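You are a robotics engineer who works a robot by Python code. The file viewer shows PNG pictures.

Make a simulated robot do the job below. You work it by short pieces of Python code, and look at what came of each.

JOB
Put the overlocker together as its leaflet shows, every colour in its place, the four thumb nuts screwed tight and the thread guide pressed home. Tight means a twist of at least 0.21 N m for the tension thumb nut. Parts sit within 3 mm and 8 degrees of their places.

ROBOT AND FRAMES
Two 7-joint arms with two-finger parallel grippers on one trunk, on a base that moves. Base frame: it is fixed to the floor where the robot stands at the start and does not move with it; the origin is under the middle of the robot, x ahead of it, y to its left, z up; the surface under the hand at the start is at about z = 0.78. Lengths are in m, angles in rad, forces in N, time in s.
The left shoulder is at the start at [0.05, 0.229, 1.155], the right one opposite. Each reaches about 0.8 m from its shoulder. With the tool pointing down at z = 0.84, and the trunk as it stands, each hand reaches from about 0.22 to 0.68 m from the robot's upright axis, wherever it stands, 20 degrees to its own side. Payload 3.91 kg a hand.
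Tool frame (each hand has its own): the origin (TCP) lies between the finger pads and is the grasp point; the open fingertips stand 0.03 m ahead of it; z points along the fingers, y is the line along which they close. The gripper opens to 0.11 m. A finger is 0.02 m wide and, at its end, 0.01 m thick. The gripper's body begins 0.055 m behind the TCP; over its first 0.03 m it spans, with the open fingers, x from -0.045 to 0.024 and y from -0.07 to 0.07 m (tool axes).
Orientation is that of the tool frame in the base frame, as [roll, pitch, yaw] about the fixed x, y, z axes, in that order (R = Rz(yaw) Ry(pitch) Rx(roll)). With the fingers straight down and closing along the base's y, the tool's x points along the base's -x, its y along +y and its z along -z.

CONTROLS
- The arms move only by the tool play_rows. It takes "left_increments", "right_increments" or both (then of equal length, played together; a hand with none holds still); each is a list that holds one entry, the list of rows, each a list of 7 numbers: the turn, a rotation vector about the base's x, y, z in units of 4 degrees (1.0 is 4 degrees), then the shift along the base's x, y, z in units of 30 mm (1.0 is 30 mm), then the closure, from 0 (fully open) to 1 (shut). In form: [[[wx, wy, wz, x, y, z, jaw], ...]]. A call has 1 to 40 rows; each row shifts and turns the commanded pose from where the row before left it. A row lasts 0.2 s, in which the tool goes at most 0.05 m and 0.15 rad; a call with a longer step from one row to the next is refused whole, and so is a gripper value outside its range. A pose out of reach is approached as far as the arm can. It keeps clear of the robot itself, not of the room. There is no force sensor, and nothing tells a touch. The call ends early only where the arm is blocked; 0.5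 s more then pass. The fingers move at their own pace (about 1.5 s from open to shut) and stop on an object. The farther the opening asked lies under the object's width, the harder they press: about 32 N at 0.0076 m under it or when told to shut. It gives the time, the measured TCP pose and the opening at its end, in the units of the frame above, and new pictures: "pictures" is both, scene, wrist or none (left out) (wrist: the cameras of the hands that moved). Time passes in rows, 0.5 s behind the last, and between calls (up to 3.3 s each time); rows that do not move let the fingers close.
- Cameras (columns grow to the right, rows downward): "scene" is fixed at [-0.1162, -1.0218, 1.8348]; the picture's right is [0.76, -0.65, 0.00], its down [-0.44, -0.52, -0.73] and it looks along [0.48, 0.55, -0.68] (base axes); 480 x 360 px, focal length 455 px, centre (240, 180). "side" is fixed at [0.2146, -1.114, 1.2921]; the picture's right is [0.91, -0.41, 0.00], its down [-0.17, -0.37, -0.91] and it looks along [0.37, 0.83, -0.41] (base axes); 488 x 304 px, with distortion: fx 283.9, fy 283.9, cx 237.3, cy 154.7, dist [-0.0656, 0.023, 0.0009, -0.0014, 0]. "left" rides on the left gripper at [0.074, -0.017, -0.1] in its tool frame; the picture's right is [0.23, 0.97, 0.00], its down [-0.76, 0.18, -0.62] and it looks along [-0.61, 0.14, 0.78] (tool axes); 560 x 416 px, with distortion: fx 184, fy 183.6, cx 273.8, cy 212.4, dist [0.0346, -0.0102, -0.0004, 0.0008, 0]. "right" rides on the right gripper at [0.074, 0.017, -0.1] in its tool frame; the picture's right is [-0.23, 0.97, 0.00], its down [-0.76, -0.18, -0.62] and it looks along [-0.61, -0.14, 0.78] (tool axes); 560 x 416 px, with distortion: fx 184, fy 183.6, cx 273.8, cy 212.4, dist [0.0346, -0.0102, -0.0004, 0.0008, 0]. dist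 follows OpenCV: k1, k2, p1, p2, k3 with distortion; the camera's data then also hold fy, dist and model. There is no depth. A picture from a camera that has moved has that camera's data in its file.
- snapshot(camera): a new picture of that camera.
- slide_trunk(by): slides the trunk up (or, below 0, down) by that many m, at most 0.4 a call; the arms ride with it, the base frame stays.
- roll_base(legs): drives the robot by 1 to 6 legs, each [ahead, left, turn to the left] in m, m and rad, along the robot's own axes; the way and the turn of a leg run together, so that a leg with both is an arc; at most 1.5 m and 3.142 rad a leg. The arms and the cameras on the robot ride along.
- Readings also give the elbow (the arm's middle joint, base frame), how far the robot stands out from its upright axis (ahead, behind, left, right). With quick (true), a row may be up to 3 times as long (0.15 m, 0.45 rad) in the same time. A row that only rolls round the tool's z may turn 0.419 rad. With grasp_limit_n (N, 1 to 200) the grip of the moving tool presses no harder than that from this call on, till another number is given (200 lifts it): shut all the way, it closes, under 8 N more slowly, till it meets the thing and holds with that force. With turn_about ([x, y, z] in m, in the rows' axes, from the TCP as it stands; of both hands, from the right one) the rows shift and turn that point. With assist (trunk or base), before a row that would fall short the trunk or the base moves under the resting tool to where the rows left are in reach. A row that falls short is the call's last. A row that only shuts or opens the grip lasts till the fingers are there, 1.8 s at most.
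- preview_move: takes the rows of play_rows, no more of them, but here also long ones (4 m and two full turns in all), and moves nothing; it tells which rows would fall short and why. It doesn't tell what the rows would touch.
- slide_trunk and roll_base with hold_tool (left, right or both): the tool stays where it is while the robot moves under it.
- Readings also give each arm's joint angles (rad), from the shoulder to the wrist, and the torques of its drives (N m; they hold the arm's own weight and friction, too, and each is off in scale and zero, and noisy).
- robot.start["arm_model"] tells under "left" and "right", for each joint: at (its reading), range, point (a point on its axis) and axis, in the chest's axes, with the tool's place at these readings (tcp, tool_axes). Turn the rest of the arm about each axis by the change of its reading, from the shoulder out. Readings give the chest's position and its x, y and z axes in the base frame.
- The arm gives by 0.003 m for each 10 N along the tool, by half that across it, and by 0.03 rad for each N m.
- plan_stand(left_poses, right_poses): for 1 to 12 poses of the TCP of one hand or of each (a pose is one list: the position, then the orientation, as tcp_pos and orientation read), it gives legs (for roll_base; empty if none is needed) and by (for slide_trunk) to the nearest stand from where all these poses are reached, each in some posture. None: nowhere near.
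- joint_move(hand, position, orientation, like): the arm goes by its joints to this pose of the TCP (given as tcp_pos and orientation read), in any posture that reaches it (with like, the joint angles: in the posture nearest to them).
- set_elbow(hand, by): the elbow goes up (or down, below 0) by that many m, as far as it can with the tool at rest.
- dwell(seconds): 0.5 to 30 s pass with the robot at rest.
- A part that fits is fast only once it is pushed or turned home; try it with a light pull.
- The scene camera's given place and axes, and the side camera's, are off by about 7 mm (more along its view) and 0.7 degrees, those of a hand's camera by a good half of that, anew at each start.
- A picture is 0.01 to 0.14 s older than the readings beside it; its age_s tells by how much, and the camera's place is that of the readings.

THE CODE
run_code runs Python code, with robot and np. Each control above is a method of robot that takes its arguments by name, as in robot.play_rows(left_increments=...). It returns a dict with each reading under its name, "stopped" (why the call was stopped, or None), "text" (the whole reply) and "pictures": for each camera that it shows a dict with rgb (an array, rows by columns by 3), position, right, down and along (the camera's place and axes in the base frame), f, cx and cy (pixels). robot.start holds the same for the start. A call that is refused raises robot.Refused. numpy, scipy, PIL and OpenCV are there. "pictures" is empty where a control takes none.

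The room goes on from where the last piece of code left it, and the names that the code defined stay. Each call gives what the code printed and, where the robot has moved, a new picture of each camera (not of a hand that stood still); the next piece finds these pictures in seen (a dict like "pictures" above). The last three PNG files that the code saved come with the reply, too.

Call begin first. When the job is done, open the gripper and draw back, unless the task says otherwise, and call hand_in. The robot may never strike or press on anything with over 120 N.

Request:
begin()

```text
The code runs in /workdir/runs/start0.
time: 0.0
left_tcp_pos: [0.4156, -0.0266, 1.1604]
left_orientation: [-3.141, 0.0, 3.14]
left_finger_gap: 0.1098
left_joint angles: [1.869, 0.124, -1.316, 1.429, 1.836, -1.89, 1.388]
left_joint torques: [11.44, 0.99, 6.36, 0.32, 0.06, 0.25, 0.09]
left_elbow: [0.3472, 0.2466, 1.251]
right_tcp_pos: [0.3228, -0.3942, 1.1262]
right_orientation: [3.141, 0.001, 3.142]
right_finger_gap: 0.1099
right_joint angles: [0.127, 1.897, 0.222, 2.023, 2.021, -1.73, 0.504]
right_joint torques: [5.75, 10.69, 6.11, -2.71, -0.09, -0.15, 0.08]
right_elbow: [0.0555, -0.5212, 1.2596]
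trunk travel left (down, up): [-0.375, 0.128]
robot x, y, heading: [-0.0011, 0.0014, 0.001]
stands out: [0.461, 0.295, 0.311, 0.592]
chest position: [0.0005, 0.0011, 1.1549]
chest axes: [[1.0, 0.0, 0.0], [0.0, 1.0, 0.0], [0.0, 0.0, 1.0]]
at 0 s; pictures: scene, right, left, side
```

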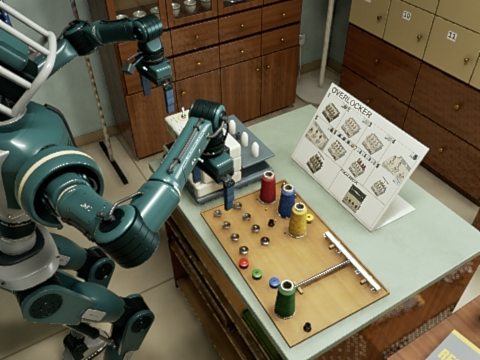

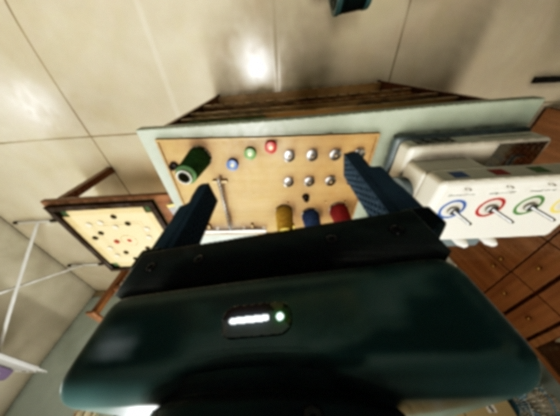

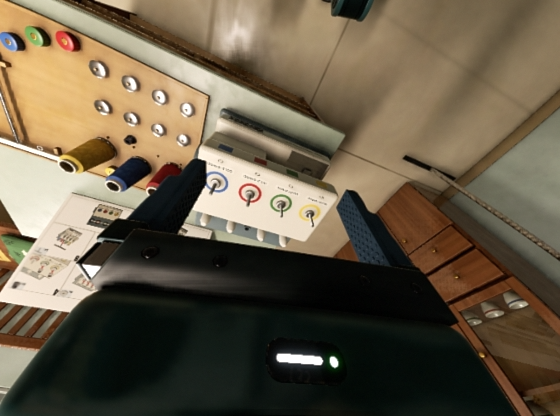

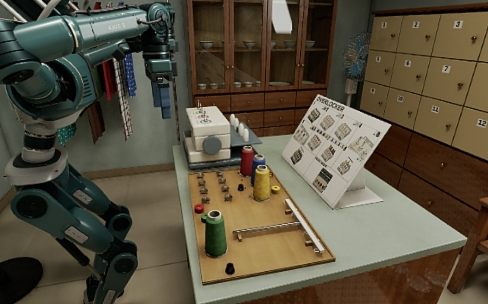

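```python
import numpy as np, cv2, os
from PIL import Image
print(robot.start.keys())
for k,v in robot.start.items():
    if k not in ('pictures','text'): print(k, v)
for c,p in robot.start['pictures'].items():
    print(c,{k:(v if k!='rgb' else v.shape) for k,v in p.items()})
def save(img,name,scale=1,crop=None):
    if crop is not None:
        x0,y0,x1,y1=crop; img=img[y0:y1,x0:x1]
    im=Image.fromarray(np.ascontiguousarray(img))
    if scale!=1: im=im.resize((int(im.width*scale),int(im.height*scale)),Image.LANCZOS)
    im.save(name)
P=robot.start['pictures']
save(P['scene']['rgb'],'a.png',4,(150,70,440,350))
save(P['side']['rgb'],'b.png',4,(160,80,410,300))
save(P['left']['rgb'],'c.png',3,(0,0,380,320))
print(os.getcwd())
```

```text
dict_keys(['stopped', 'text', 'time', 'left_tcp_pos', 'left_orientation', 'left_finger_gap', 'left_joint angles', 'left_joint torques', 'left_elbow', 'right_tcp_pos', 'right_orientation', 'right_finger_gap', 'right_joint angles', 'right_joint torques', 'right_elbow', 'trunk travel left (down, up)', 'robot x, y, heading', 'stands out', 'chest position', 'chest axes', 'pictures', 'arm_model'])
stopped None
time 0.0
left_tcp_pos [0.4156, -0.0266, 1.1604]
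left_orientation [-3.141, 0.0, 3.14]
left_finger_gap 0.1098
left_joint angles [1.869, 0.124, -1.316, 1.429, 1.836, -1.89, 1.388]
left_joint torques [11.44, 0.99, 6.36, 0.32, 0.06, 0.25, 0.09]
left_elbow [0.3472, 0.2466, 1.251]
right_tcp_pos [0.3228, -0.3942, 1.1262]
right_orientation [3.141, 0.001, 3.142]
right_finger_gap 0.1099
right_joint angles [0.127, 1.897, 0.222, 2.023, 2.021, -1.73, 0.504]
right_joint torques [5.75, 10.69, 6.11, -2.71, -0.09, -0.15, 0.08]
right_elbow [0.0555, -0.5212, 1.2596]
trunk travel left (down, up) [-0.375, 0.128]
robot x, y, heading [-0.0011, 0.0014, 0.001]
stands out [0.461, 0.295, 0.311, 0.592]
chest position [0.0005, 0.0011, 1.1549]
chest axes [[1.0, 0.0, 0.0], [0.0, 1.0, 0.0], [0.0, 0.0, 1.0]]
arm_model {'left': {'at': [1.86907, 0.12339, -1.3165, 1.4289, 1.83696, -1.89019, 1.38684], 'range': [[-1.15192, 2.96706], [-0.40143, 2.56563], [-2.56563, 2.56563], [0.03491, 2.51327], [-2.86234, 2.86234], [-2.00713, 2.00713], [-3.00197, 3.00197]], 'point': [[0.05, 0.1646, 0.0], [0.05, 0.229, 0.0], [0.1382, 0.2405, 0.0271], [0.3449, 0.248, 0.0959], [0.3802, 0.1635, 0.131], [0.4157, -0.0269, 0.1951], [0.4157, -0.0269, 0.1401]], 'axis': [[0.0, -1.0, 0.0], [-0.2938, 0.0, 0.9559], [-0.9486, -0.1231, -0.2916], [0.314, -0.2497, -0.916], [-0.1738, 0.9334, -0.314], [-0.9831, -0.183, 0.0001], [0.0, 0.0, 1.0]], 'slides': [False, False, False, False, False, False, False], 'tcp': [0.4157, -0.0269, 0.0051], 'tool_axes': [[-1.0, -0.0001, 0.0], [-0.0001, 1.0, 0.0], [0.0, 0.0, -1.0]]}, 'right': {'at': [0.12671, 1.8963, 0.22183, 2.02319, 2.02109, -1.72962, 0.50492], 'range': [[-1.15192, 2.96706], [-0.40143, 2.56563], [-2.56563, 2.56563], [0.03491, 2.51327], [-2.86234, 2.86234], [-2.00713, 2.00713], [-3.00197, 3.00197]], 'point': [[0.05, -0.1646, 0.0], [0.05, -0.229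, 0.0], [0.0462, -0.3171, 0.0295], [0.0563, -0.5213, 0.1049], [0.1468, -0.4919, 0.1287], [0.3231, -0.3945, 0.161], [0.3231, -0.3945, 0.106]], 'axis': [[0.0, -1.0, 0.0], [-0.992, 0.0, -0.1263], [-0.0404, -0.9475, 0.3172], [-0.335, 0.312, 0.8891], [0.8643, 0.4774, 0.1582], [0.4835, -0.8753, -0.0002], [0.0, 0.0002, -1.0]], 'slides': [False, False, False, False, False, False, False], 'tcp': [0.3231, -0.3945, -0.029], 'tool_axes': [[-1.0, 0.0003, 0.0], [0.0003, 1.0, 0.0002], [0.0, 0.0002, -1.0]]}}
scene {'position': array([-0.1162, -1.0218,  1.8348]), 'right': array([ 0.7583, -0.6519,  0.    ]), 'down': array([-0.4443, -0.5168, -0.7318]), 'along': array([ 0.477 ,  0.5549, -0.6815]), 'f': 455.3, 'cx': 240.0, 'cy': 180.0, 'age_s': 0.12, 'rgb': (360, 480, 3)}
right {'position': array([ 0.2482, -0.3773,  1.2262]), 'right': array([2.268e-01, 9.740e-01, 2.000e-04]), 'down': array([ 0.7621, -0.1776,  0.6227]), 'along': array([ 0.6065, -0.1411, -0.7825]), 'f': 184.0, 'cx': 273.8, 'cy': 212.4, 'fy': 183.6, 'dist': array([ 0.0346, -0.0102, -0.0004,  0.0008,  0.    ]), 'model': 'radial', 'age_s': 0.1, 'rgb': (416, 560, 3)}
left {'position': array([ 0.3423, -0.0437,  1.2605]), 'right': array([-2.270e-01,  9.739e-01,  5.000e-04]), 'down': array([0.7619, 0.1773, 0.623 ]), 'along': array([ 0.6066,  0.1418, -0.7823]), 'f': 184.0, 'cx': 273.8, 'cy': 212.4, 'fy': 183.6, 'dist': array([ 0.0346, -0.0102, -0.0004,  0.0008,  0.    ]), 'model': 'radial', 'age_s': 0.128, 'rgb': (416, 560, 3)}
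side {'position': array([ 0.2146, -1.114 ,  1.2921]), 'right': array([ 0.9135, -0.4068,  0.    ]), 'down': array([-0.165 , -0.3704, -0.9141]), 'along': array([ 0.3719,  0.835 , -0.4055]), 'f': 283.9, 'cx': 237.3, 'cy': 154.7, 'fy': 283.9, 'dist': array([-0.0656,  0.023 ,  0.0009, -0.0014,  0.    ]), 'model': 'radial', 'age_s': 0.094, 'rgb': (304, 488, 3)}
/workdir/runs/start0
at 0 s; pictures: a.png, b.png, c.png
```

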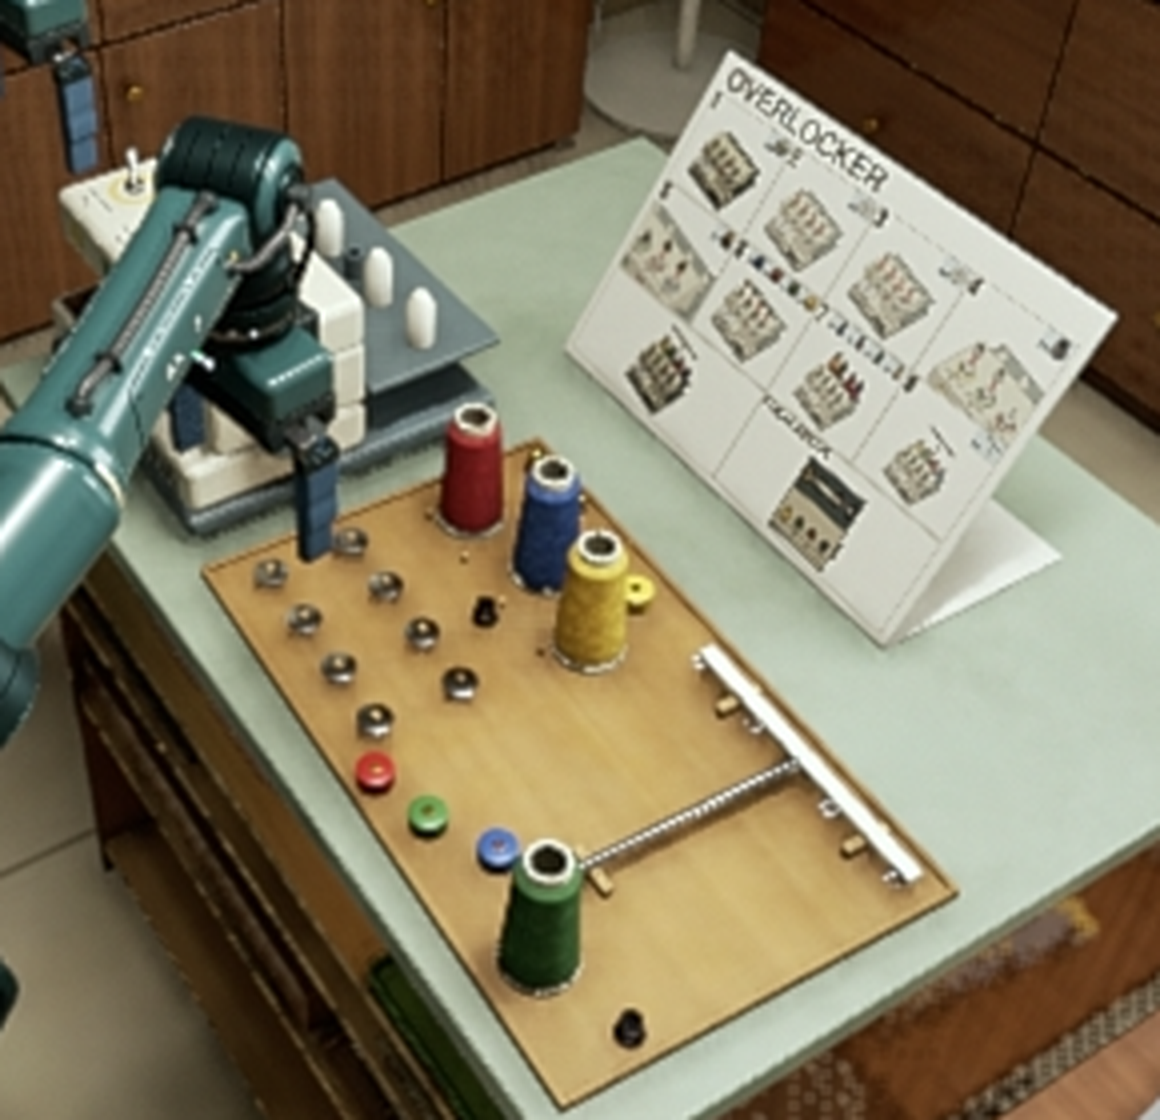

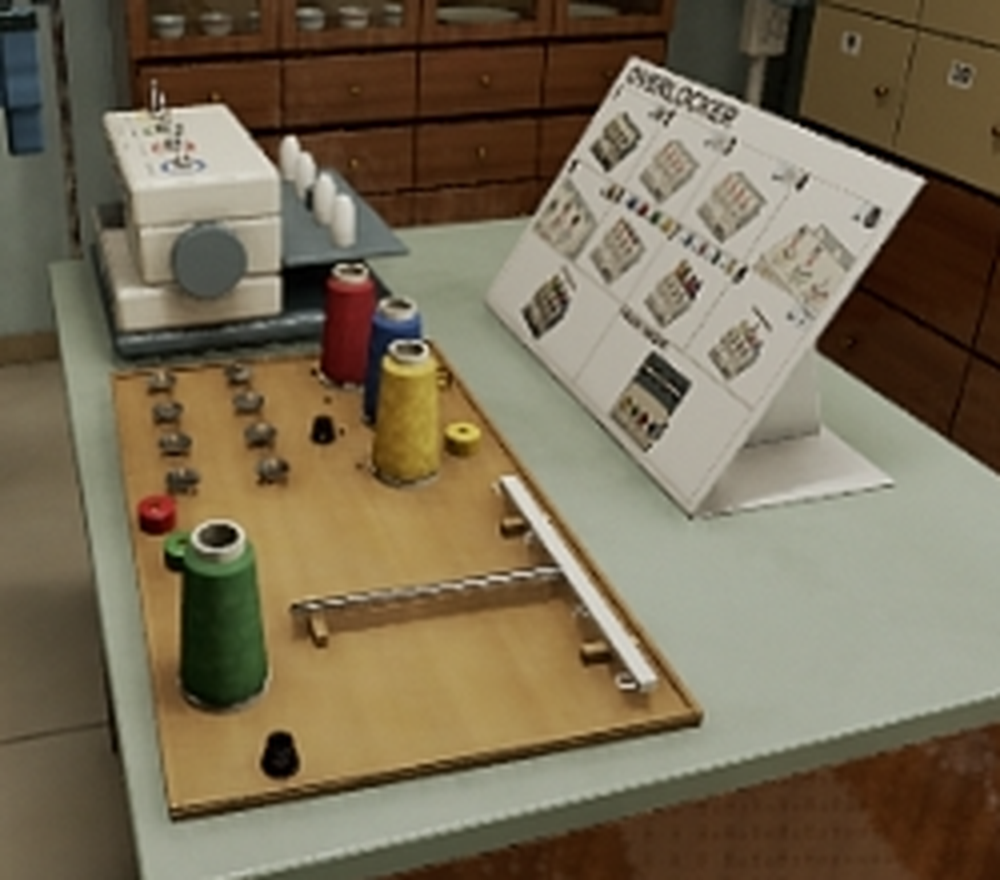

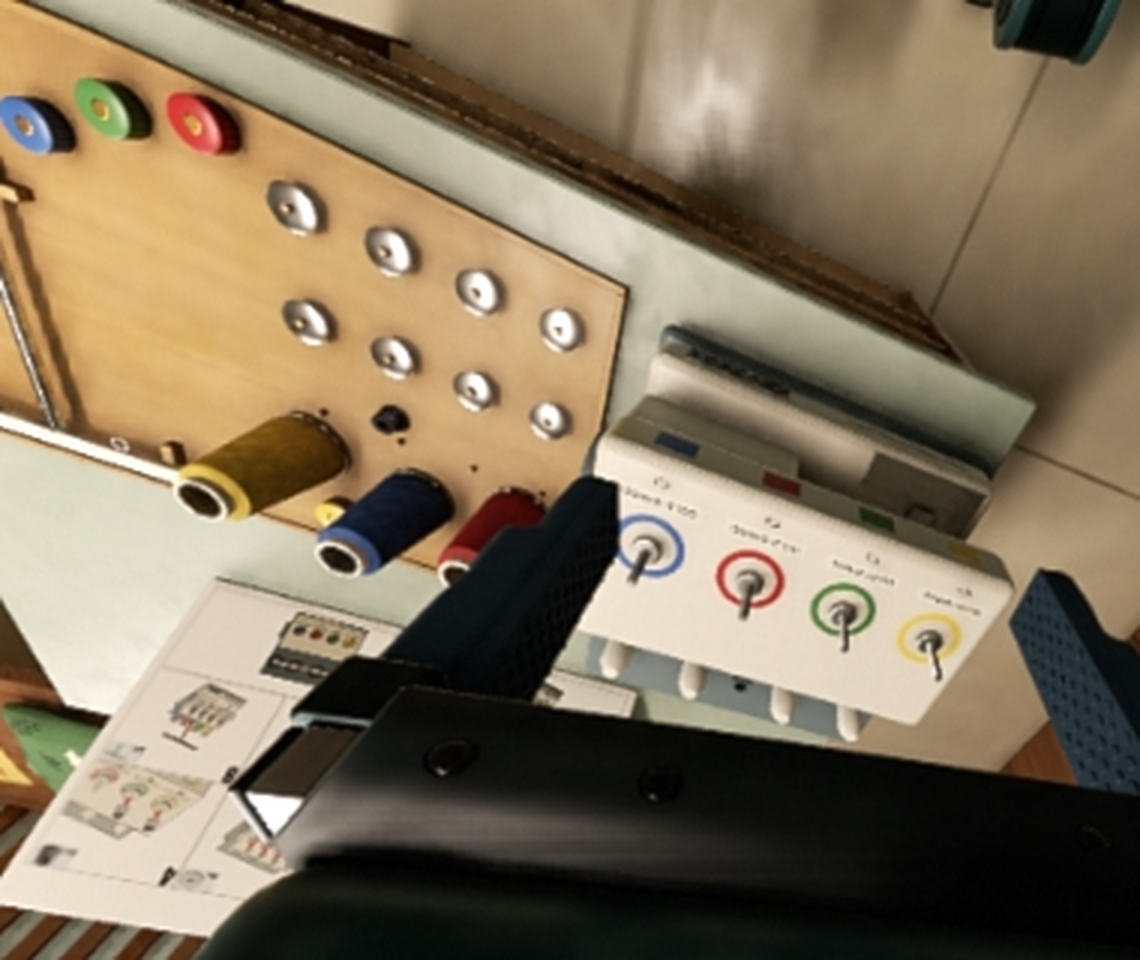

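```python
from scipy.spatial.transform import Rotation as Rot
from scipy.optimize import least_squares
np.set_printoptions(precision=4,suppress=True,linewidth=160)
def Kd(p):
    K=np.array([[p['f'],0,p['cx']],[0,p.get('fy',p['f']),p['cy']],[0,0,1.]])
    d=np.array(p.get('dist',np.zeros(5)),float)
    return K,d
def camR(p):
    R=np.stack([p['right'],p['down'],p['along']],1).astype(float)
    U,_,Vt=np.linalg.svd(R); return U@Vt
def proj(p,X):
    X=np.atleast_2d(np.array(X,float)); K,d=Kd(p)
    Xc=(X-p['position'])@camR(p)
    x=Xc[:,0]/Xc[:,2]; y=Xc[:,1]/Xc[:,2]; r2=x*x+y*y
    k=1+d[0]*r2+d[1]*r2**2+d[4]*r2**3
    xd=x*k+2*d[2]*x*y+d[3]*(r2+2*x*x); yd=y*k+d[2]*(r2+2*y*y)+2*d[3]*x*y
    return np.stack([K[0,0]*xd+K[0,2],K[1,1]*yd+K[1,2]],1)
def ray(p,uv):
    K,d=Kd(p)
    n=cv2.undistortPointsIter(np.array(uv,float).reshape(-1,1,2),K,d,None,None,(3,50,1e-9)).reshape(-1,2)[0]
    v=camR(p)@np.array([n[0],n[1],1.]); return v/np.linalg.norm(v)
def onz(p,uv,z):
    v=ray(p,uv); o=np.array(p['position']); return o+v*(z-o[2])/v[2]
def tri(obs):
    A=np.zeros((3,3)); b=np.zeros(3)
    for p,uv in obs:
        v=ray(p,uv); M=np.eye(3)-np.outer(v,v); A+=M; b+=M@p['position']
    X=np.linalg.solve(A,b)
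    return X,[np.round(proj(p,X)[0]-uv,1).tolist() for p,uv in obs]
sc=lambda x,y:(150+(x+.5)/4-.5,70+(y+.5)/4-.5)
sd=lambda x,y:(160+(x+.5)/4-.5,80+(y+.5)/4-.5)
lf=lambda x,y:((x+.5)/3-.5,(y+.5)/3-.5)
for n,a,b in [('TL',(728,52),(632,57)),('TR',(1117,316),(925,180)),('BR',(885,645),(695,517)),('BL',(567,352),(486,300)),
  ('board nr',(563,1105),(172,812)),('board fr',(958,890),(702,715)),('board nl',(203,572),(110,376)),
  ('green top',(548,860),(219,538)),('yellow top',(599,545),(408,349)),('blue top',(552,470),(396,304)),('red top',(475,416),(350,270)),
  ('rednut',(375,770),(157,507)),('spring1',(630,1020),(281,738)),('pin r',(422,290),(344,198)),('rod end',(578,866),(294,607))]:
    print(n,*tri([(P['scene'],sc(*a)),(P['side'],sd(*b))]))
print(tri([(P['left'],lf(192,122)),(P['scene'],sc(375,770)),(P['side'],sd(157,507))]))
print(tri([(P['left'],lf(938,677)),(P['scene'],sc(132,150)),(P['side'],sd(155,82))]))
```

```text
TL [ 0.9478 -0.2375  1.0641] [[0.1, -0.0], [-0.1, 0.0]]
TR [ 0.8838 -0.6302  1.0647] [[-1.0, 0.3], [1.0, -0.4]]
BR [ 0.7389 -0.6117  0.8242] [[0.2, -0.1], [-0.2, 0.1]]
BL [ 0.7991 -0.2307  0.8275] [[0.6, -0.5], [-0.6, 0.3]]
board nr [ 0.3165 -0.7039  0.8178] [[0.8, -1.8], [-1.5, 1.8]]
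board fr [ 0.6001 -0.7735  0.8351] [[0.4, -0.3], [-0.6, 0.3]]
board nl [ 0.4119 -0.2261  0.8207] [[0.8, -1.0], [-0.8, 0.7]]
green top [ 0.3756 -0.6225  0.9187] [[0.8, -1.2], [-1.2, 1.0]]
yellow top [ 0.5788 -0.467   0.9246] [[0.4, -0.4], [-0.4, 0.3]]
blue top [ 0.608  -0.3927  0.9244] [[0.5, -0.4], [-0.5, 0.3]]
red top [ 0.6057 -0.3139  0.9243] [[0.5, -0.4], [-0.5, 0.3]]
rednut [ 0.3848 -0.4572  0.8326] [[1.0, -1.4], [-1.2, 1.1]]
spring1 [ 0.3781 -0.6987  0.8381] [[1.2, -2.0], [-1.9, 1.9]]
pin r [ 0.6573 -0.1959  0.9454] [[0.2, -0.1], [-0.2, 0.1]]
rod end [ 0.4279 -0.6046  0.841 ] [[0.7, -1.0], [-0.9, 0.8]]
(array([ 0.3986, -0.4268,  0.8003]), [[-4.1, -0.9], [-2.5, -3.6], [0.9, 3.7]])
(array([0.5598, 0.0722, 0.9991]), [[-5.4, -0.7], [-3.5, -4.3], [0.7, 2.3]])
at 0 s; pictures: none, as the robot has not moved
```

```python
S={'last':robot.start}
JAW={'left':0.0,'right':0.0}
def eul(o): return Rot.from_euler('xyz',o).as_matrix()
def toeul(R): return Rot.from_matrix(R).as_euler('xyz').tolist()
def pose(h):
    r=S['last']; return np.array(r[h+'_tcp_pos'],float),eul(r[h+'_orientation'])
RD=np.diag([-1.,1,-1])
def Rz(d): return Rot.from_euler('z',d,degrees=True).as_matrix()
def Ry(d): return Rot.from_euler('y',d,degrees=True).as_matrix()
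def Rx(d): return Rot.from_euler('x',d,degrees=True).as_matrix()
def Rdown(yaw=0,pitch=0): return Rz(yaw)@Ry(-pitch)@RD   # pitch>0: fingers tilt forward
def mkrows(p0,R0,p1,R1,jaw,step=0.03,astep=0.12,n=None):
    dp=np.array(p1,float)-p0; rv=Rot.from_matrix(R1@R0.T).as_rotvec()
    if n is None: n=max(1,int(np.ceil(max(np.linalg.norm(dp)/step,np.linalg.norm(rv)/astep)-1e-9)))
    return [[*(rv/n/np.radians(4)).tolist(),*(dp/n/0.03).tolist(),float(jaw)] for _ in range(n)]
def show(h,r=None):
    r=r or S['last']
    print(h,'t',r['time'],'pos',r[h+'_tcp_pos'],'ori',r[h+'_orientation'],'gap',r[h+'_finger_gap'],'q',r[h+'_joint angles'],'stopped',r['stopped'])
def play(h,rows,**kw):
    r=None
    for i in range(0,len(rows),40):
        r=robot.play_rows(**{h+'_increments':[rows[i:i+40]]},**kw); S['last']=r
        if r['stopped']: print('STOPPED',r['stopped']); break
    JAW[h]=rows[-1][6]
    return r
def prev(h,p,R):
    p0,R0=pose(h); rows=mkrows(p0,R0,p,R,JAW[h],0.049,0.149)
    r=robot.preview_move(**{h+'_increments':[rows]}); return r['text']
print(prev('right',[0.70,-0.39,1.0],Rdown(-10,42)))
print(robot.plan_stand(left_poses=[[0.74,-0.39,0.98]+toeul(Rdown(-10,42))])['text'])
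```

```text
every row is in reach
legs: [[0.075, -0.075, 0.0], [0.0, 0.0, -1.047]]
by: 0.0
at 0 s; pictures: scene, side
```

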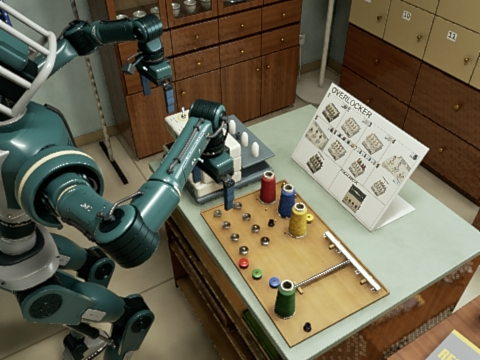

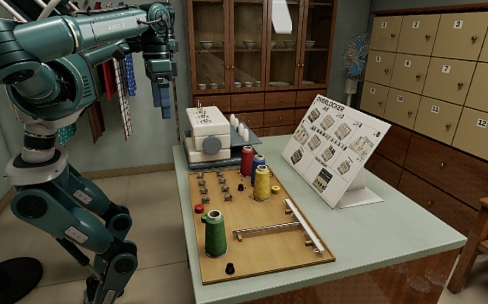

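```python
def go(h,p,R=None,jaw=None,step=0.03,astep=0.12,quiet=False,**kw):
    p0,R0=pose(h)
    if R is None: R=R0
    r=play(h,mkrows(p0,R0,p,R,JAW[h] if jaw is None else jaw,step,astep),**kw)
    if not quiet: show(h)
    return r
def snap(c):
    r=robot.snapshot(camera=c); return r['pictures'][c]
go('right',[0.50,-0.42,1.12],Rdown(-5,15))
pA=snap('right')
go('right',[0.72,-0.39,1.02],Rdown(-10,42))
pB=snap('right')
save(pB['rgb'][::-1,::-1],'a.png',3,(60,130,500,416))
save(pA['rgb'][::-1,::-1],'b.png',3,(60,130,500,416))
```

```text
right t 1.7 pos [0.5019, -0.4209, 1.1187] ori [3.141, 0.256, 3.053] gap 0.1099 q [-0.499, 2.211, 0.476, 1.527, 2.044, -1.25, 0.351] stopped None
right t 4.0 pos [0.7131, -0.3897, 1.024] ori [3.141, 0.731, 2.974] gap 0.1099 q [-1.154, 2.567, 0.63, 0.983, 1.93, -0.567, 0.517] stopped None
at 4 s; pictures: scene, right, side, a.png, b.png
```

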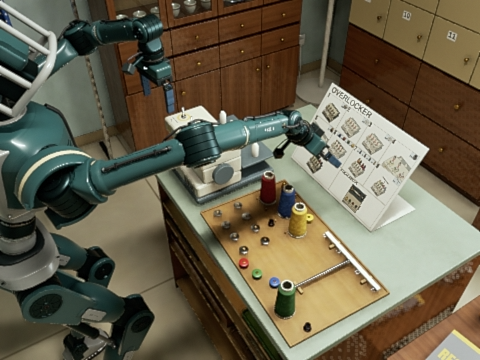

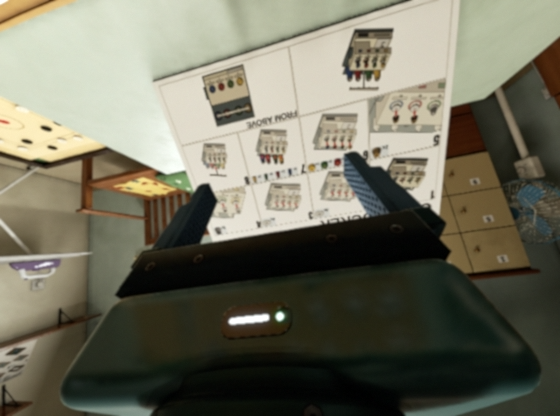

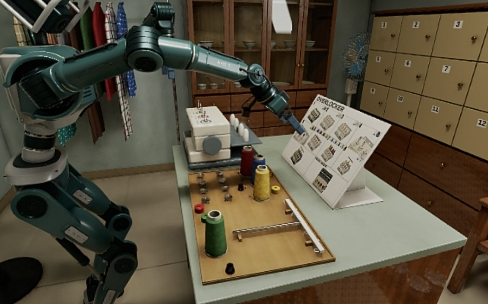

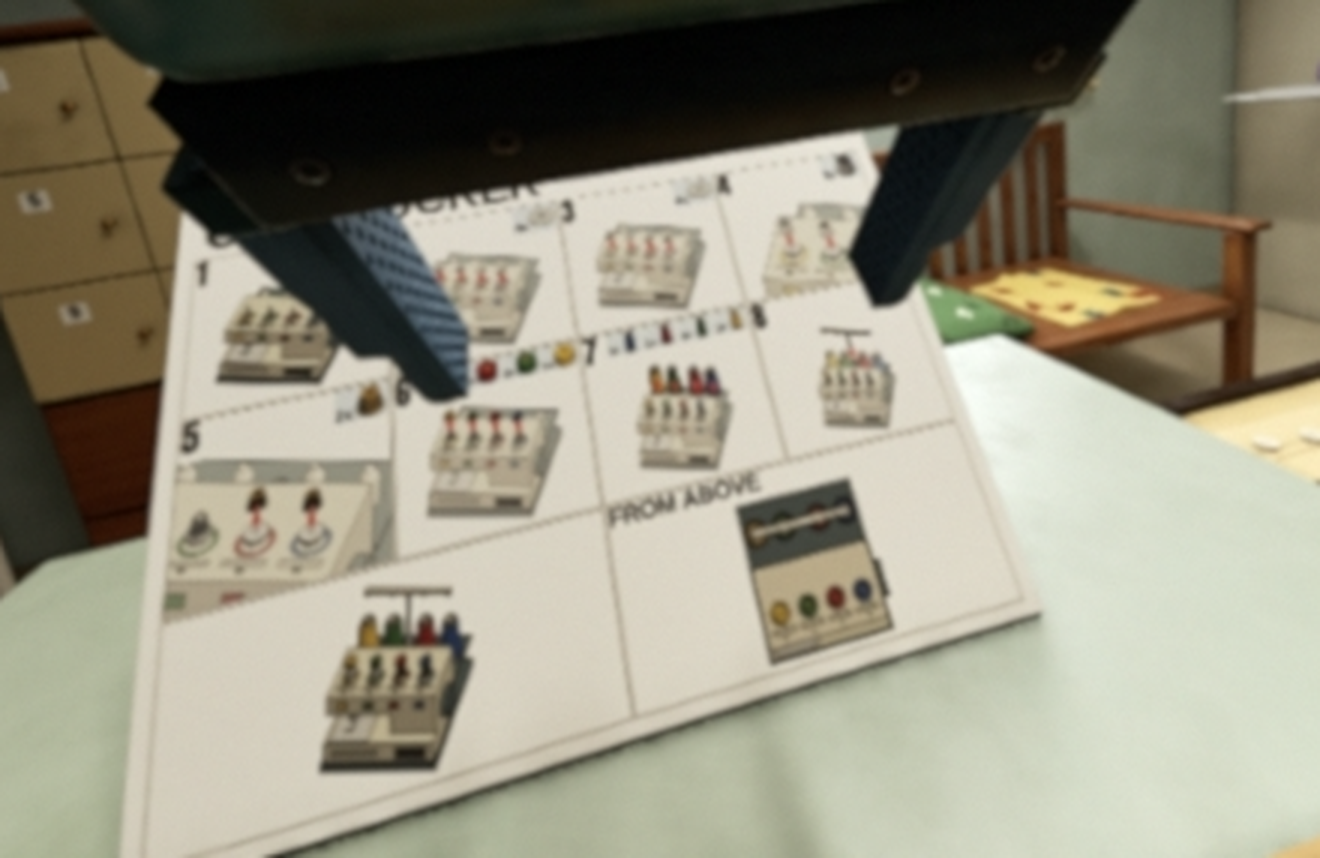

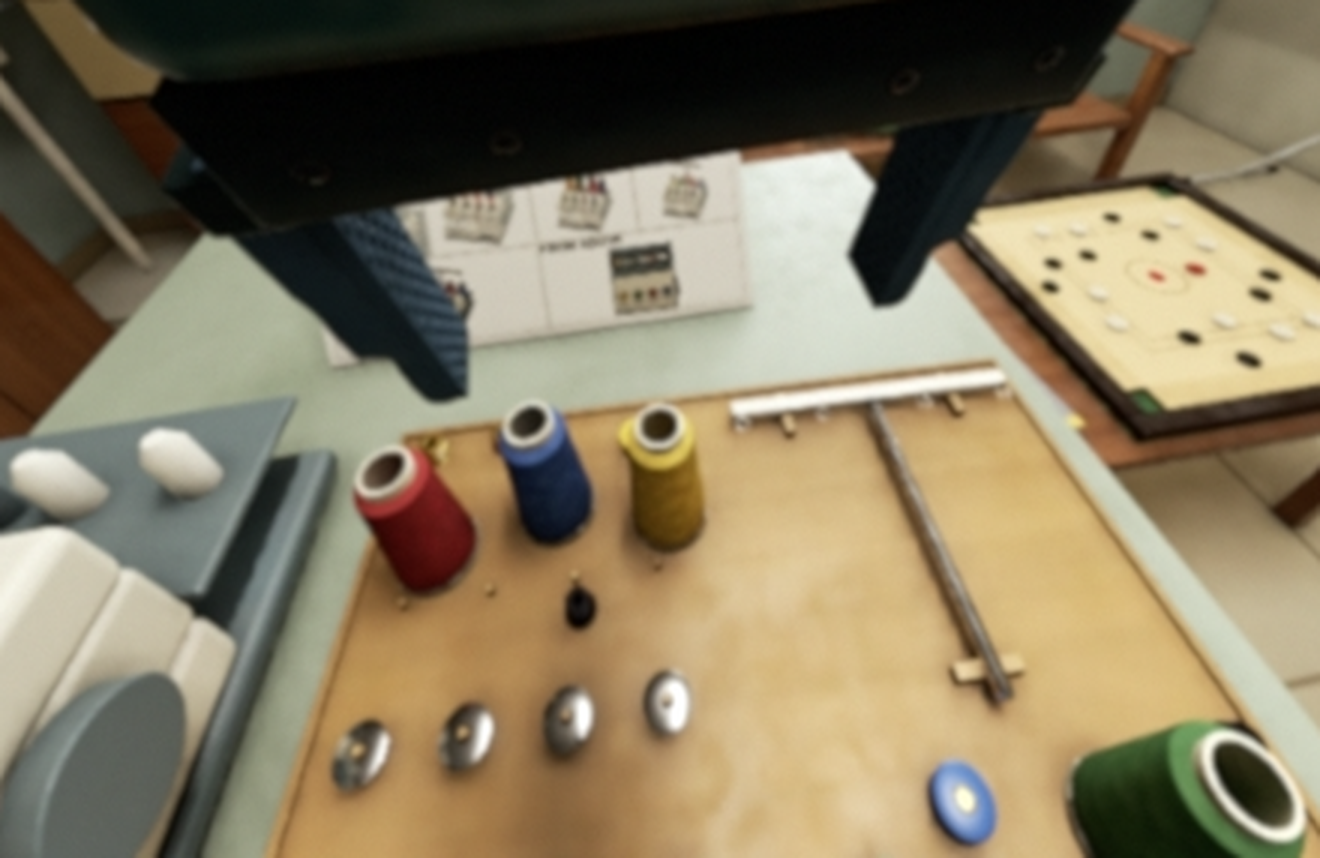

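```python
go('right',[0.45,-0.42,1.12],Rdown(0,10))
pl=P['left']
for n,uv in [('table nl',lf(1035,405)),('table edge',lf(640,210)),('table edge2',lf(170,2)),('board nl',lf(627,288)),('rednut',lf(192,122)),('disc',lf(290,207)),('disc',lf(560,328))]:
    print(n,onz(pl,uv,0.78),onz(pl,uv,0.80))
pr=P['right']
for n,uv in [('table nr',(138,129)),('table nl',(545,100)),('rednut',(270,147)),('board nr',(156,140)),('board nl',(380,133))]:
    print(n,onz(pr,uv,0.78),onz(pr,uv,0.80))
print(tri([(pl,lf(192,122)),(pr,(270,147))]))
print(S['last']['text'])
```

```text
right t 6.4 pos [0.4498, -0.4215, 1.1195] ori [-3.135, 0.177, 3.135] gap 0.1099 q [-0.363, 2.096, 0.45, 1.663, 2.002, -1.393, 0.314] stopped None
table nl [0.435  0.1583 0.78  ] [0.4311 0.1499 0.8   ]
table edge [ 0.3802 -0.162   0.78  ] [ 0.3787 -0.1571  0.8   ]
table edge2 [ 0.3448 -0.4279  0.78  ] [ 0.3447 -0.412   0.8   ]
board nl [ 0.4279 -0.1704  0.78  ] [ 0.4243 -0.1652  0.8   ]
rednut [ 0.4009 -0.4366  0.78  ] [ 0.3984 -0.4202  0.8   ]
disc [ 0.4341 -0.3909  0.78  ] [ 0.4302 -0.3764  0.8   ]
disc [ 0.466  -0.2196  0.78  ] [ 0.4609 -0.2123  0.8   ]
table nr [ 0.2914 -0.7006  0.78  ] [ 0.2894 -0.6861  0.8   ]
table nl [0.4332 0.1493 0.78  ] [0.4249 0.1257 0.8   ]
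rednut [ 0.3957 -0.421   0.78  ] [ 0.3891 -0.419   0.8   ]
board nr [ 0.3212 -0.6764  0.78  ] [ 0.3179 -0.663   0.8   ]
board nl [ 0.4233 -0.1697  0.78  ] [ 0.4155 -0.179   0.8   ]
(array([ 0.3947, -0.4207,  0.7966]), [[0.5, -2.6], [-0.1, 2.0]])
time: 6.4
left_tcp_pos: [0.4156, -0.0265, 1.1604]
left_orientation: [-3.141, 0.0, 3.14]
left_finger_gap: 0.1098
left_joint angles: [1.869, 0.124, -1.316, 1.429, 1.838, -1.89, 1.388]
left_joint torques: [11.78, 0.84, 6.1, 0.39, 0.04, 0.23, 0.14]
left_elbow: [0.3472, 0.2466, 1.251]
right_tcp_pos: [0.4498, -0.4215, 1.1195]
right_orientation: [-3.135, 0.177, 3.135]
right_finger_gap: 0.1099
right_joint angles: [-0.363, 2.096, 0.45, 1.663, 2.002, -1.393, 0.314]
right_joint torques: [8.72, 10.39, 6.89, -3.26, -0.07, -0.11, 0.03]
right_elbow: [0.1238, -0.4924, 1.3031]
right joints allow a turn about the tool's z of: [2.967, -3.316]
trunk travel left (down, up): [-0.375, 0.128]
robot x, y, heading: [-0.0011, 0.0014, 0.001]
stands out: [0.484, 0.295, 0.311, 0.562]
chest position: [0.0005, 0.0012, 1.1549]
chest axes: [[1.0, 0.0, -0.0001], [0.0, 1.0, -0.0001], [0.0001, 0.0001, 1.0]]
at 6 s; pictures: scene, right, side
```

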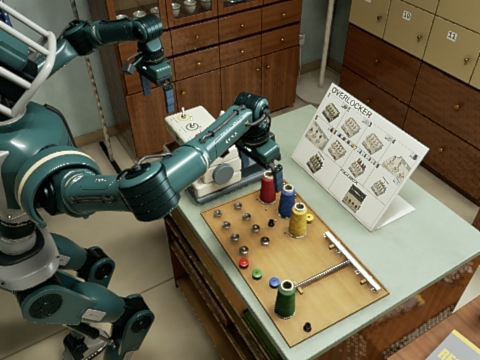

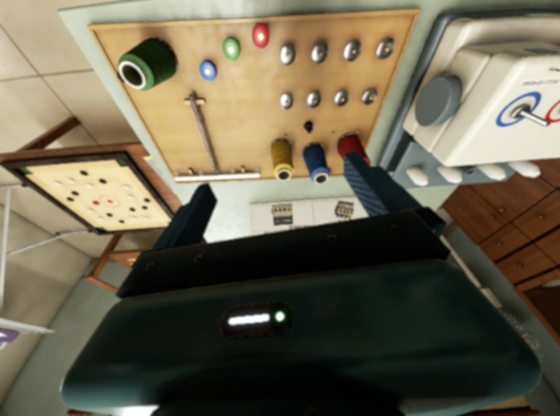

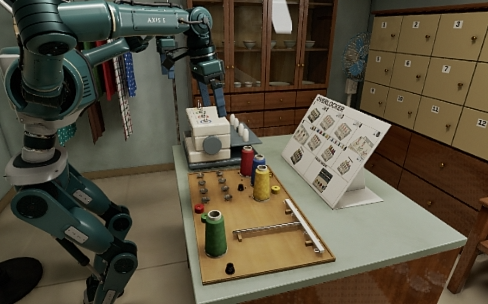

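```python
go('left',[0.40,0.05,1.15],Rdown(0,-25))
p=snap('left'); pBase=p
save(p['rgb'],'a.png',2)
go('left',[0.55,-0.02,1.10],Rdown(-10,0))
pM1=snap('left')
save(pM1['rgb'][::-1,::-1],'b.png',3,(60,130,500,416))
```

```text
left t 7.6 pos [0.399, 0.0501, 1.151] ori [-3.137, -0.436, 3.14] gap 0.1098 q [1.918, 0.309, -1.536, 1.384, 2.293, -1.936, 1.227] stopped None
left t 9.5 pos [0.5513, -0.0204, 1.0991] ori [3.138, -0.003, 2.969] gap 0.1098 q [1.878, -0.058, -1.686, 0.805, 1.883, -1.695, 0.689] stopped None
at 9 s; pictures: scene, left, side, a.png, b.png
```

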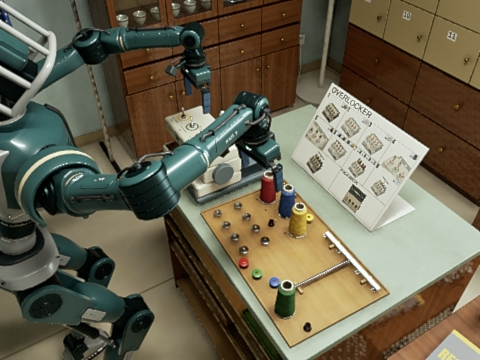

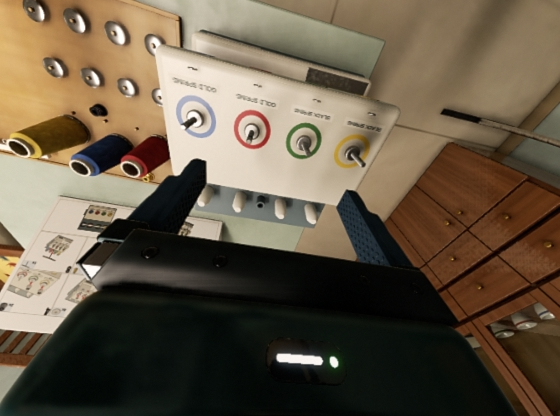

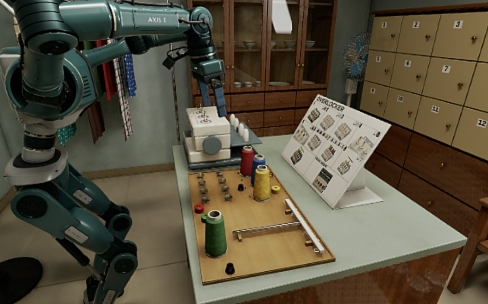

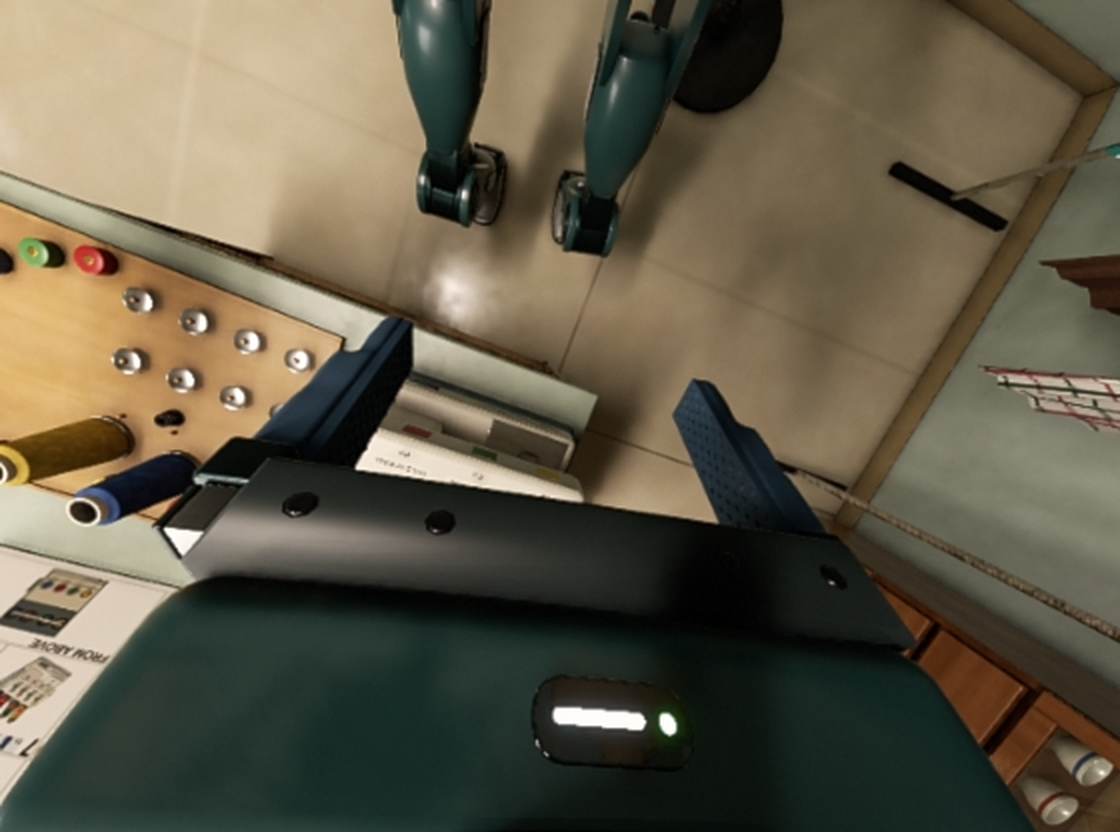

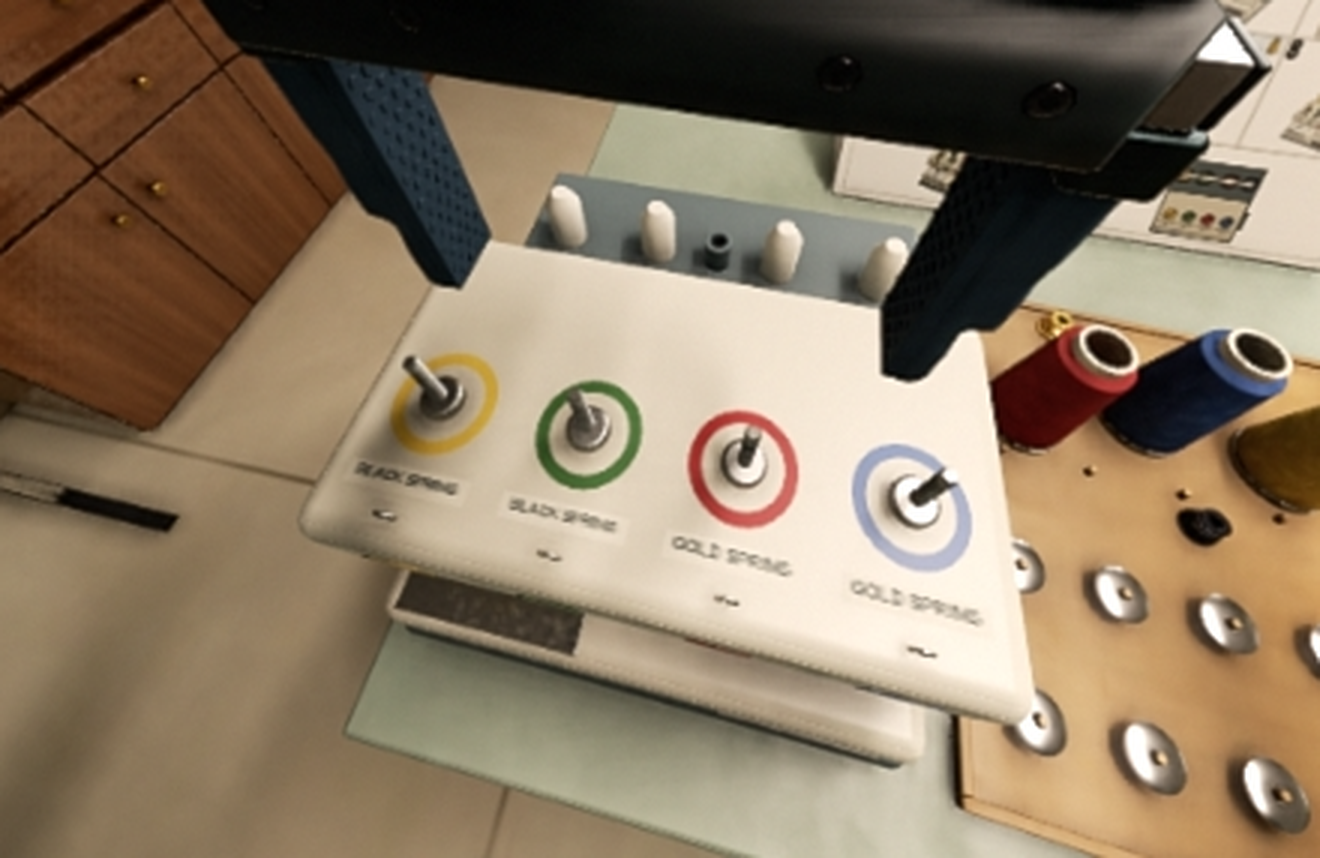

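```python
go('left',[0.42,0.15,1.15],Rdown(0,0))
go('right',[0.28,-0.33,1.12],Rdown(0,0))
r=robot.roll_base(legs=[[-0.02,-0.36,0.0],[0.0,0.0,-0.5]]); S['last']=r
print(r['text'])
```

```text
left t 11.5 pos [0.4174, 0.1498, 1.1493] ori [-3.142, 0.008, -3.14] gap 0.1098 q [2.093, 0.672, -1.641, 1.766, 2.014, -1.738, 1.121] stopped None
right t 13.3 pos [0.2805, -0.3286, 1.1191] ori [3.137, 0.002, 3.14] gap 0.1099 q [0.124, 1.864, 0.349, 2.267, 2.107, -1.721, 0.775] stopped None
time: 18.3
left_tcp_pos: [0.4191, -0.4378, 1.149]
left_orientation: [3.138, 0.004, 2.64]
left_finger_gap: 0.1098
left_joint angles: [2.091, 0.668, -1.642, 1.763, 2.014, -1.74, 1.119]
left_joint torques: [10.05, -1.2, 6.22, -0.48, 0.01, 0.27, 0.12]
left_elbow: [0.4102, -0.1409, 1.2827]
right_tcp_pos: [0.067, -0.7905, 1.1198]
right_orientation: [3.134, 0.001, 2.639]
right_finger_gap: 0.1099
right_joint angles: [0.124, 1.862, 0.349, 2.265, 2.108, -1.723, 0.773]
right_joint torques: [4.6, 10.12, 5.43, -3.11, -0.05, -0.1, 0.06]
right_elbow: [-0.2217, -0.8544, 1.2514]
trunk travel left (down, up): [-0.375, 0.128]
robot x, y, heading: [-0.0208, -0.3684, -0.502]
stands out: [0.463, 0.295, 0.467, 0.596]
chest position: [-0.0212, -0.3661, 1.1563]
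chest axes: [[0.8766, -0.4812, 0.0001], [0.4812, 0.8766, 0.0004], [-0.0003, -0.0003, 1.0]]
at 18 s; pictures: scene, right, left, side
```

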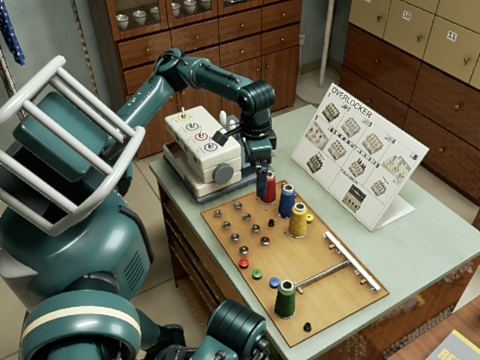

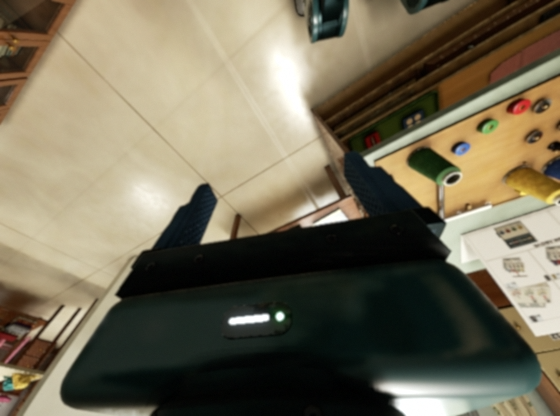

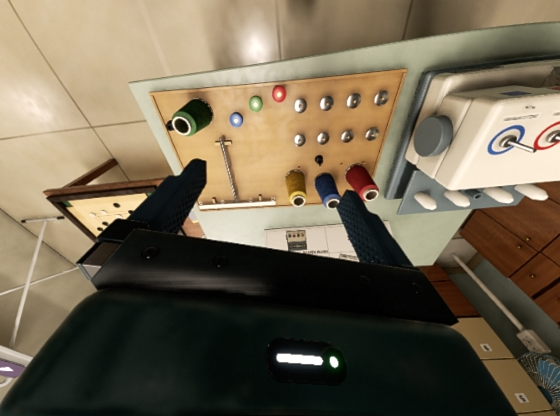

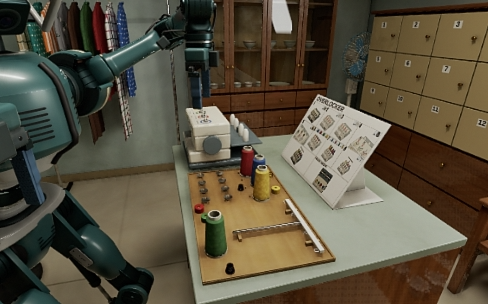

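```python
pS0=seen['left']
def unflip(x,y,s=3,crop=(60,130)):
    return (559-(crop[0]+(x+.5)/s-.5),415-(crop[1]+(y+.5)/s-.5))
print('BR',tri([(pA,unflip(752,308)),(pB,unflip(1041,614))]))
print('TR',tri([(P['left'],lf(0,900)),(pB,unflip(865,135))]))
print('BL',onz(pA,unflip(333,365),0.78),onz(pM1,unflip(835,192),0.78),'BR',onz(pB,unflip(1041,614),0.78))
print(prev('left',[0.74,-0.38,1.02],Rdown(-20,45)))
go('left',[0.60,-0.40,1.10],Rdown(-20,25))
pL0=snap('left')
save(pL0['rgb'][::-1,::-1],'a.png',3,(60,130,500,416))
```

```text
BR (array([ 0.7764, -0.5698,  0.773 ]), [[-0.0, 1.1], [-0.9, -2.7]])
TR (array([ 1.0116, -0.6683,  1.0062]), [[-2.4, 0.0], [1.4, -0.8]])
BL [ 0.8432 -0.1612  0.78  ] [ 0.8496 -0.1625  0.78  ] BR [ 0.7754 -0.5671  0.78  ]
every row is in reach
left t 20.3 pos [0.5994, -0.4006, 1.0984] ori [-3.138, 0.432, 2.789] gap 0.1098 q [1.967, 0.855, -1.751, 1.63, 1.494, -1.41, 0.925] stopped None
at 20 s; pictures: scene, left, side, a.png
```

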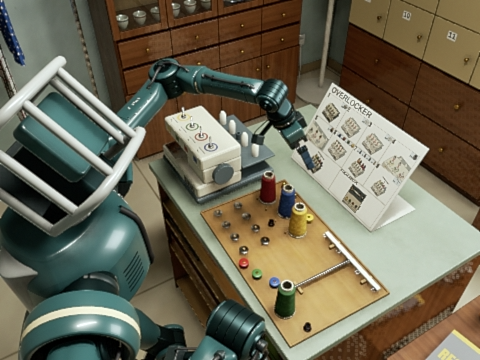

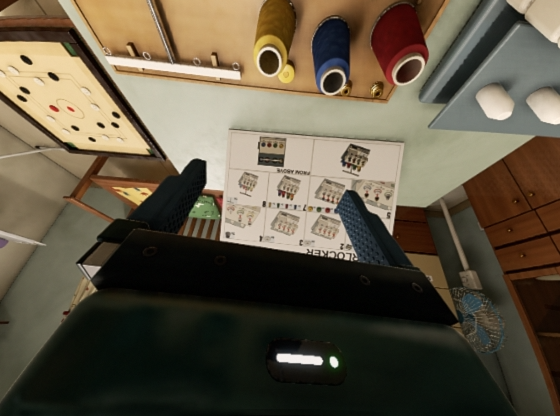

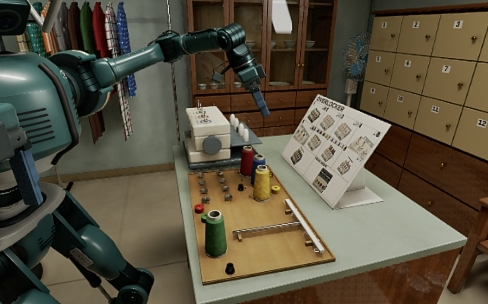

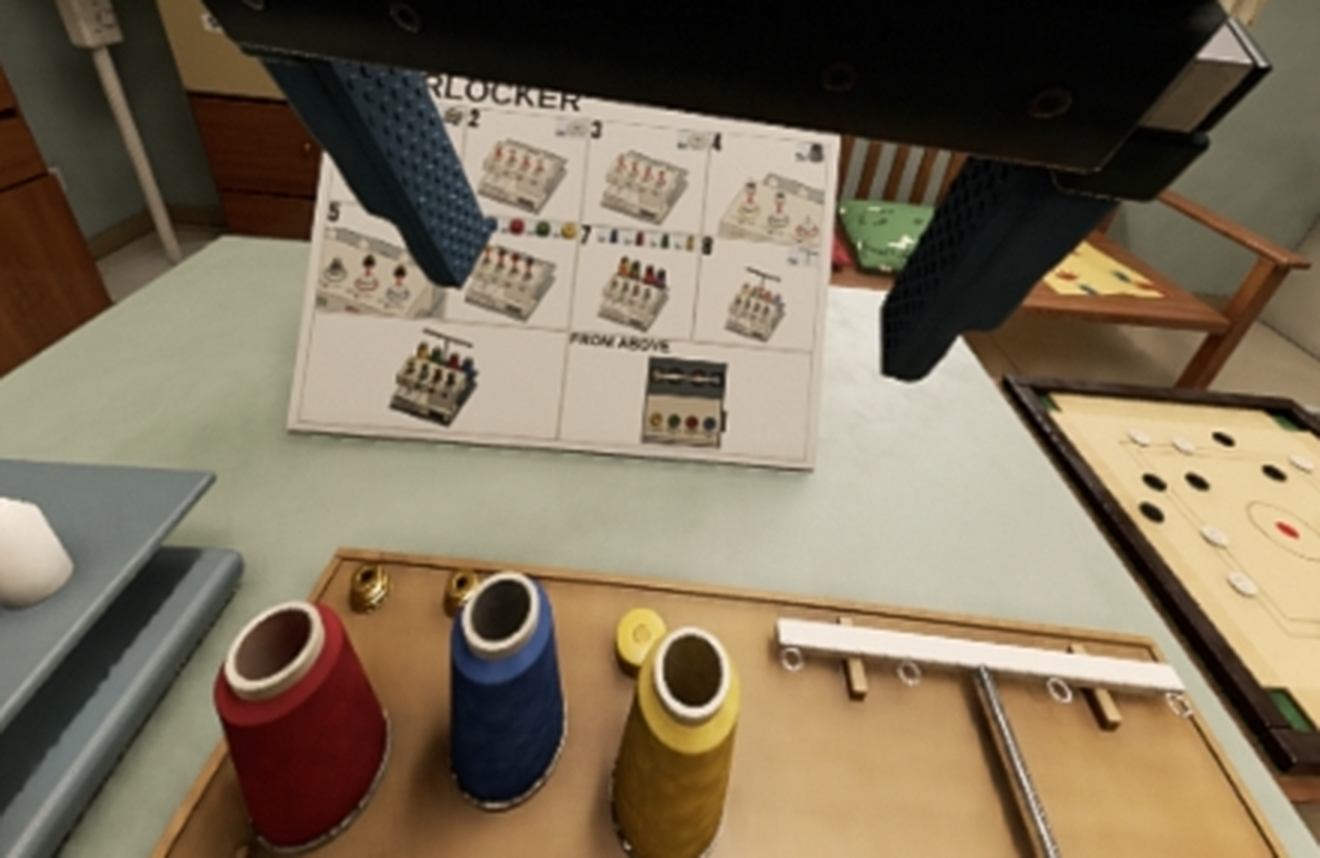

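```python
print('BR',tri([(pA,unflip(752,308)),(pB,unflip(1041,614)),(pL0,unflip(813,470))]))
print('BL',tri([(pA,unflip(333,365)),(pM1,unflip(835,192)),(pL0,unflip(287,432))]))
print('6/7 corner',tri([(pB,unflip(604,508)),(pL0,unflip(568,330))]))
print('3',tri([(pB,unflip(568,212)),(pL0,unflip(597,130))]))
print('4',tri([(pB,unflip(724,184)),(pL0,unflip(716,143))]))
BL=np.array([0.846,-0.162,0.78]); BR=np.array([0.776,-0.568,0.78])
lu=(BR-BL)/np.linalg.norm(BR-BL); lb=np.cross([0,0,1],lu); print(lu,lb)
```

```text
BR (array([ 0.7793, -0.5729,  0.7715]), [[-0.6, 1.6], [-0.6, -1.3], [1.0, -1.2]])
BL (array([ 0.8431, -0.1608,  0.7822]), [[0.5, 0.4], [0.1, -1.2], [-0.8, 1.0]])
6/7 corner (array([ 0.8534, -0.3738,  0.8637]), [[0.8, 0.8], [-0.4, -0.6]])
3 (array([ 0.9597, -0.3956,  0.9995]), [[0.9, 0.2], [-0.6, -0.3]])
4 (array([ 0.9317, -0.4962,  1.0017]), [[0.8, 0.4], [-0.5, -0.5]])
[-0.1699 -0.9855  0.    ] [ 0.9855 -0.1699  0.    ]
at 20 s; pictures: none, as the robot has not moved
```

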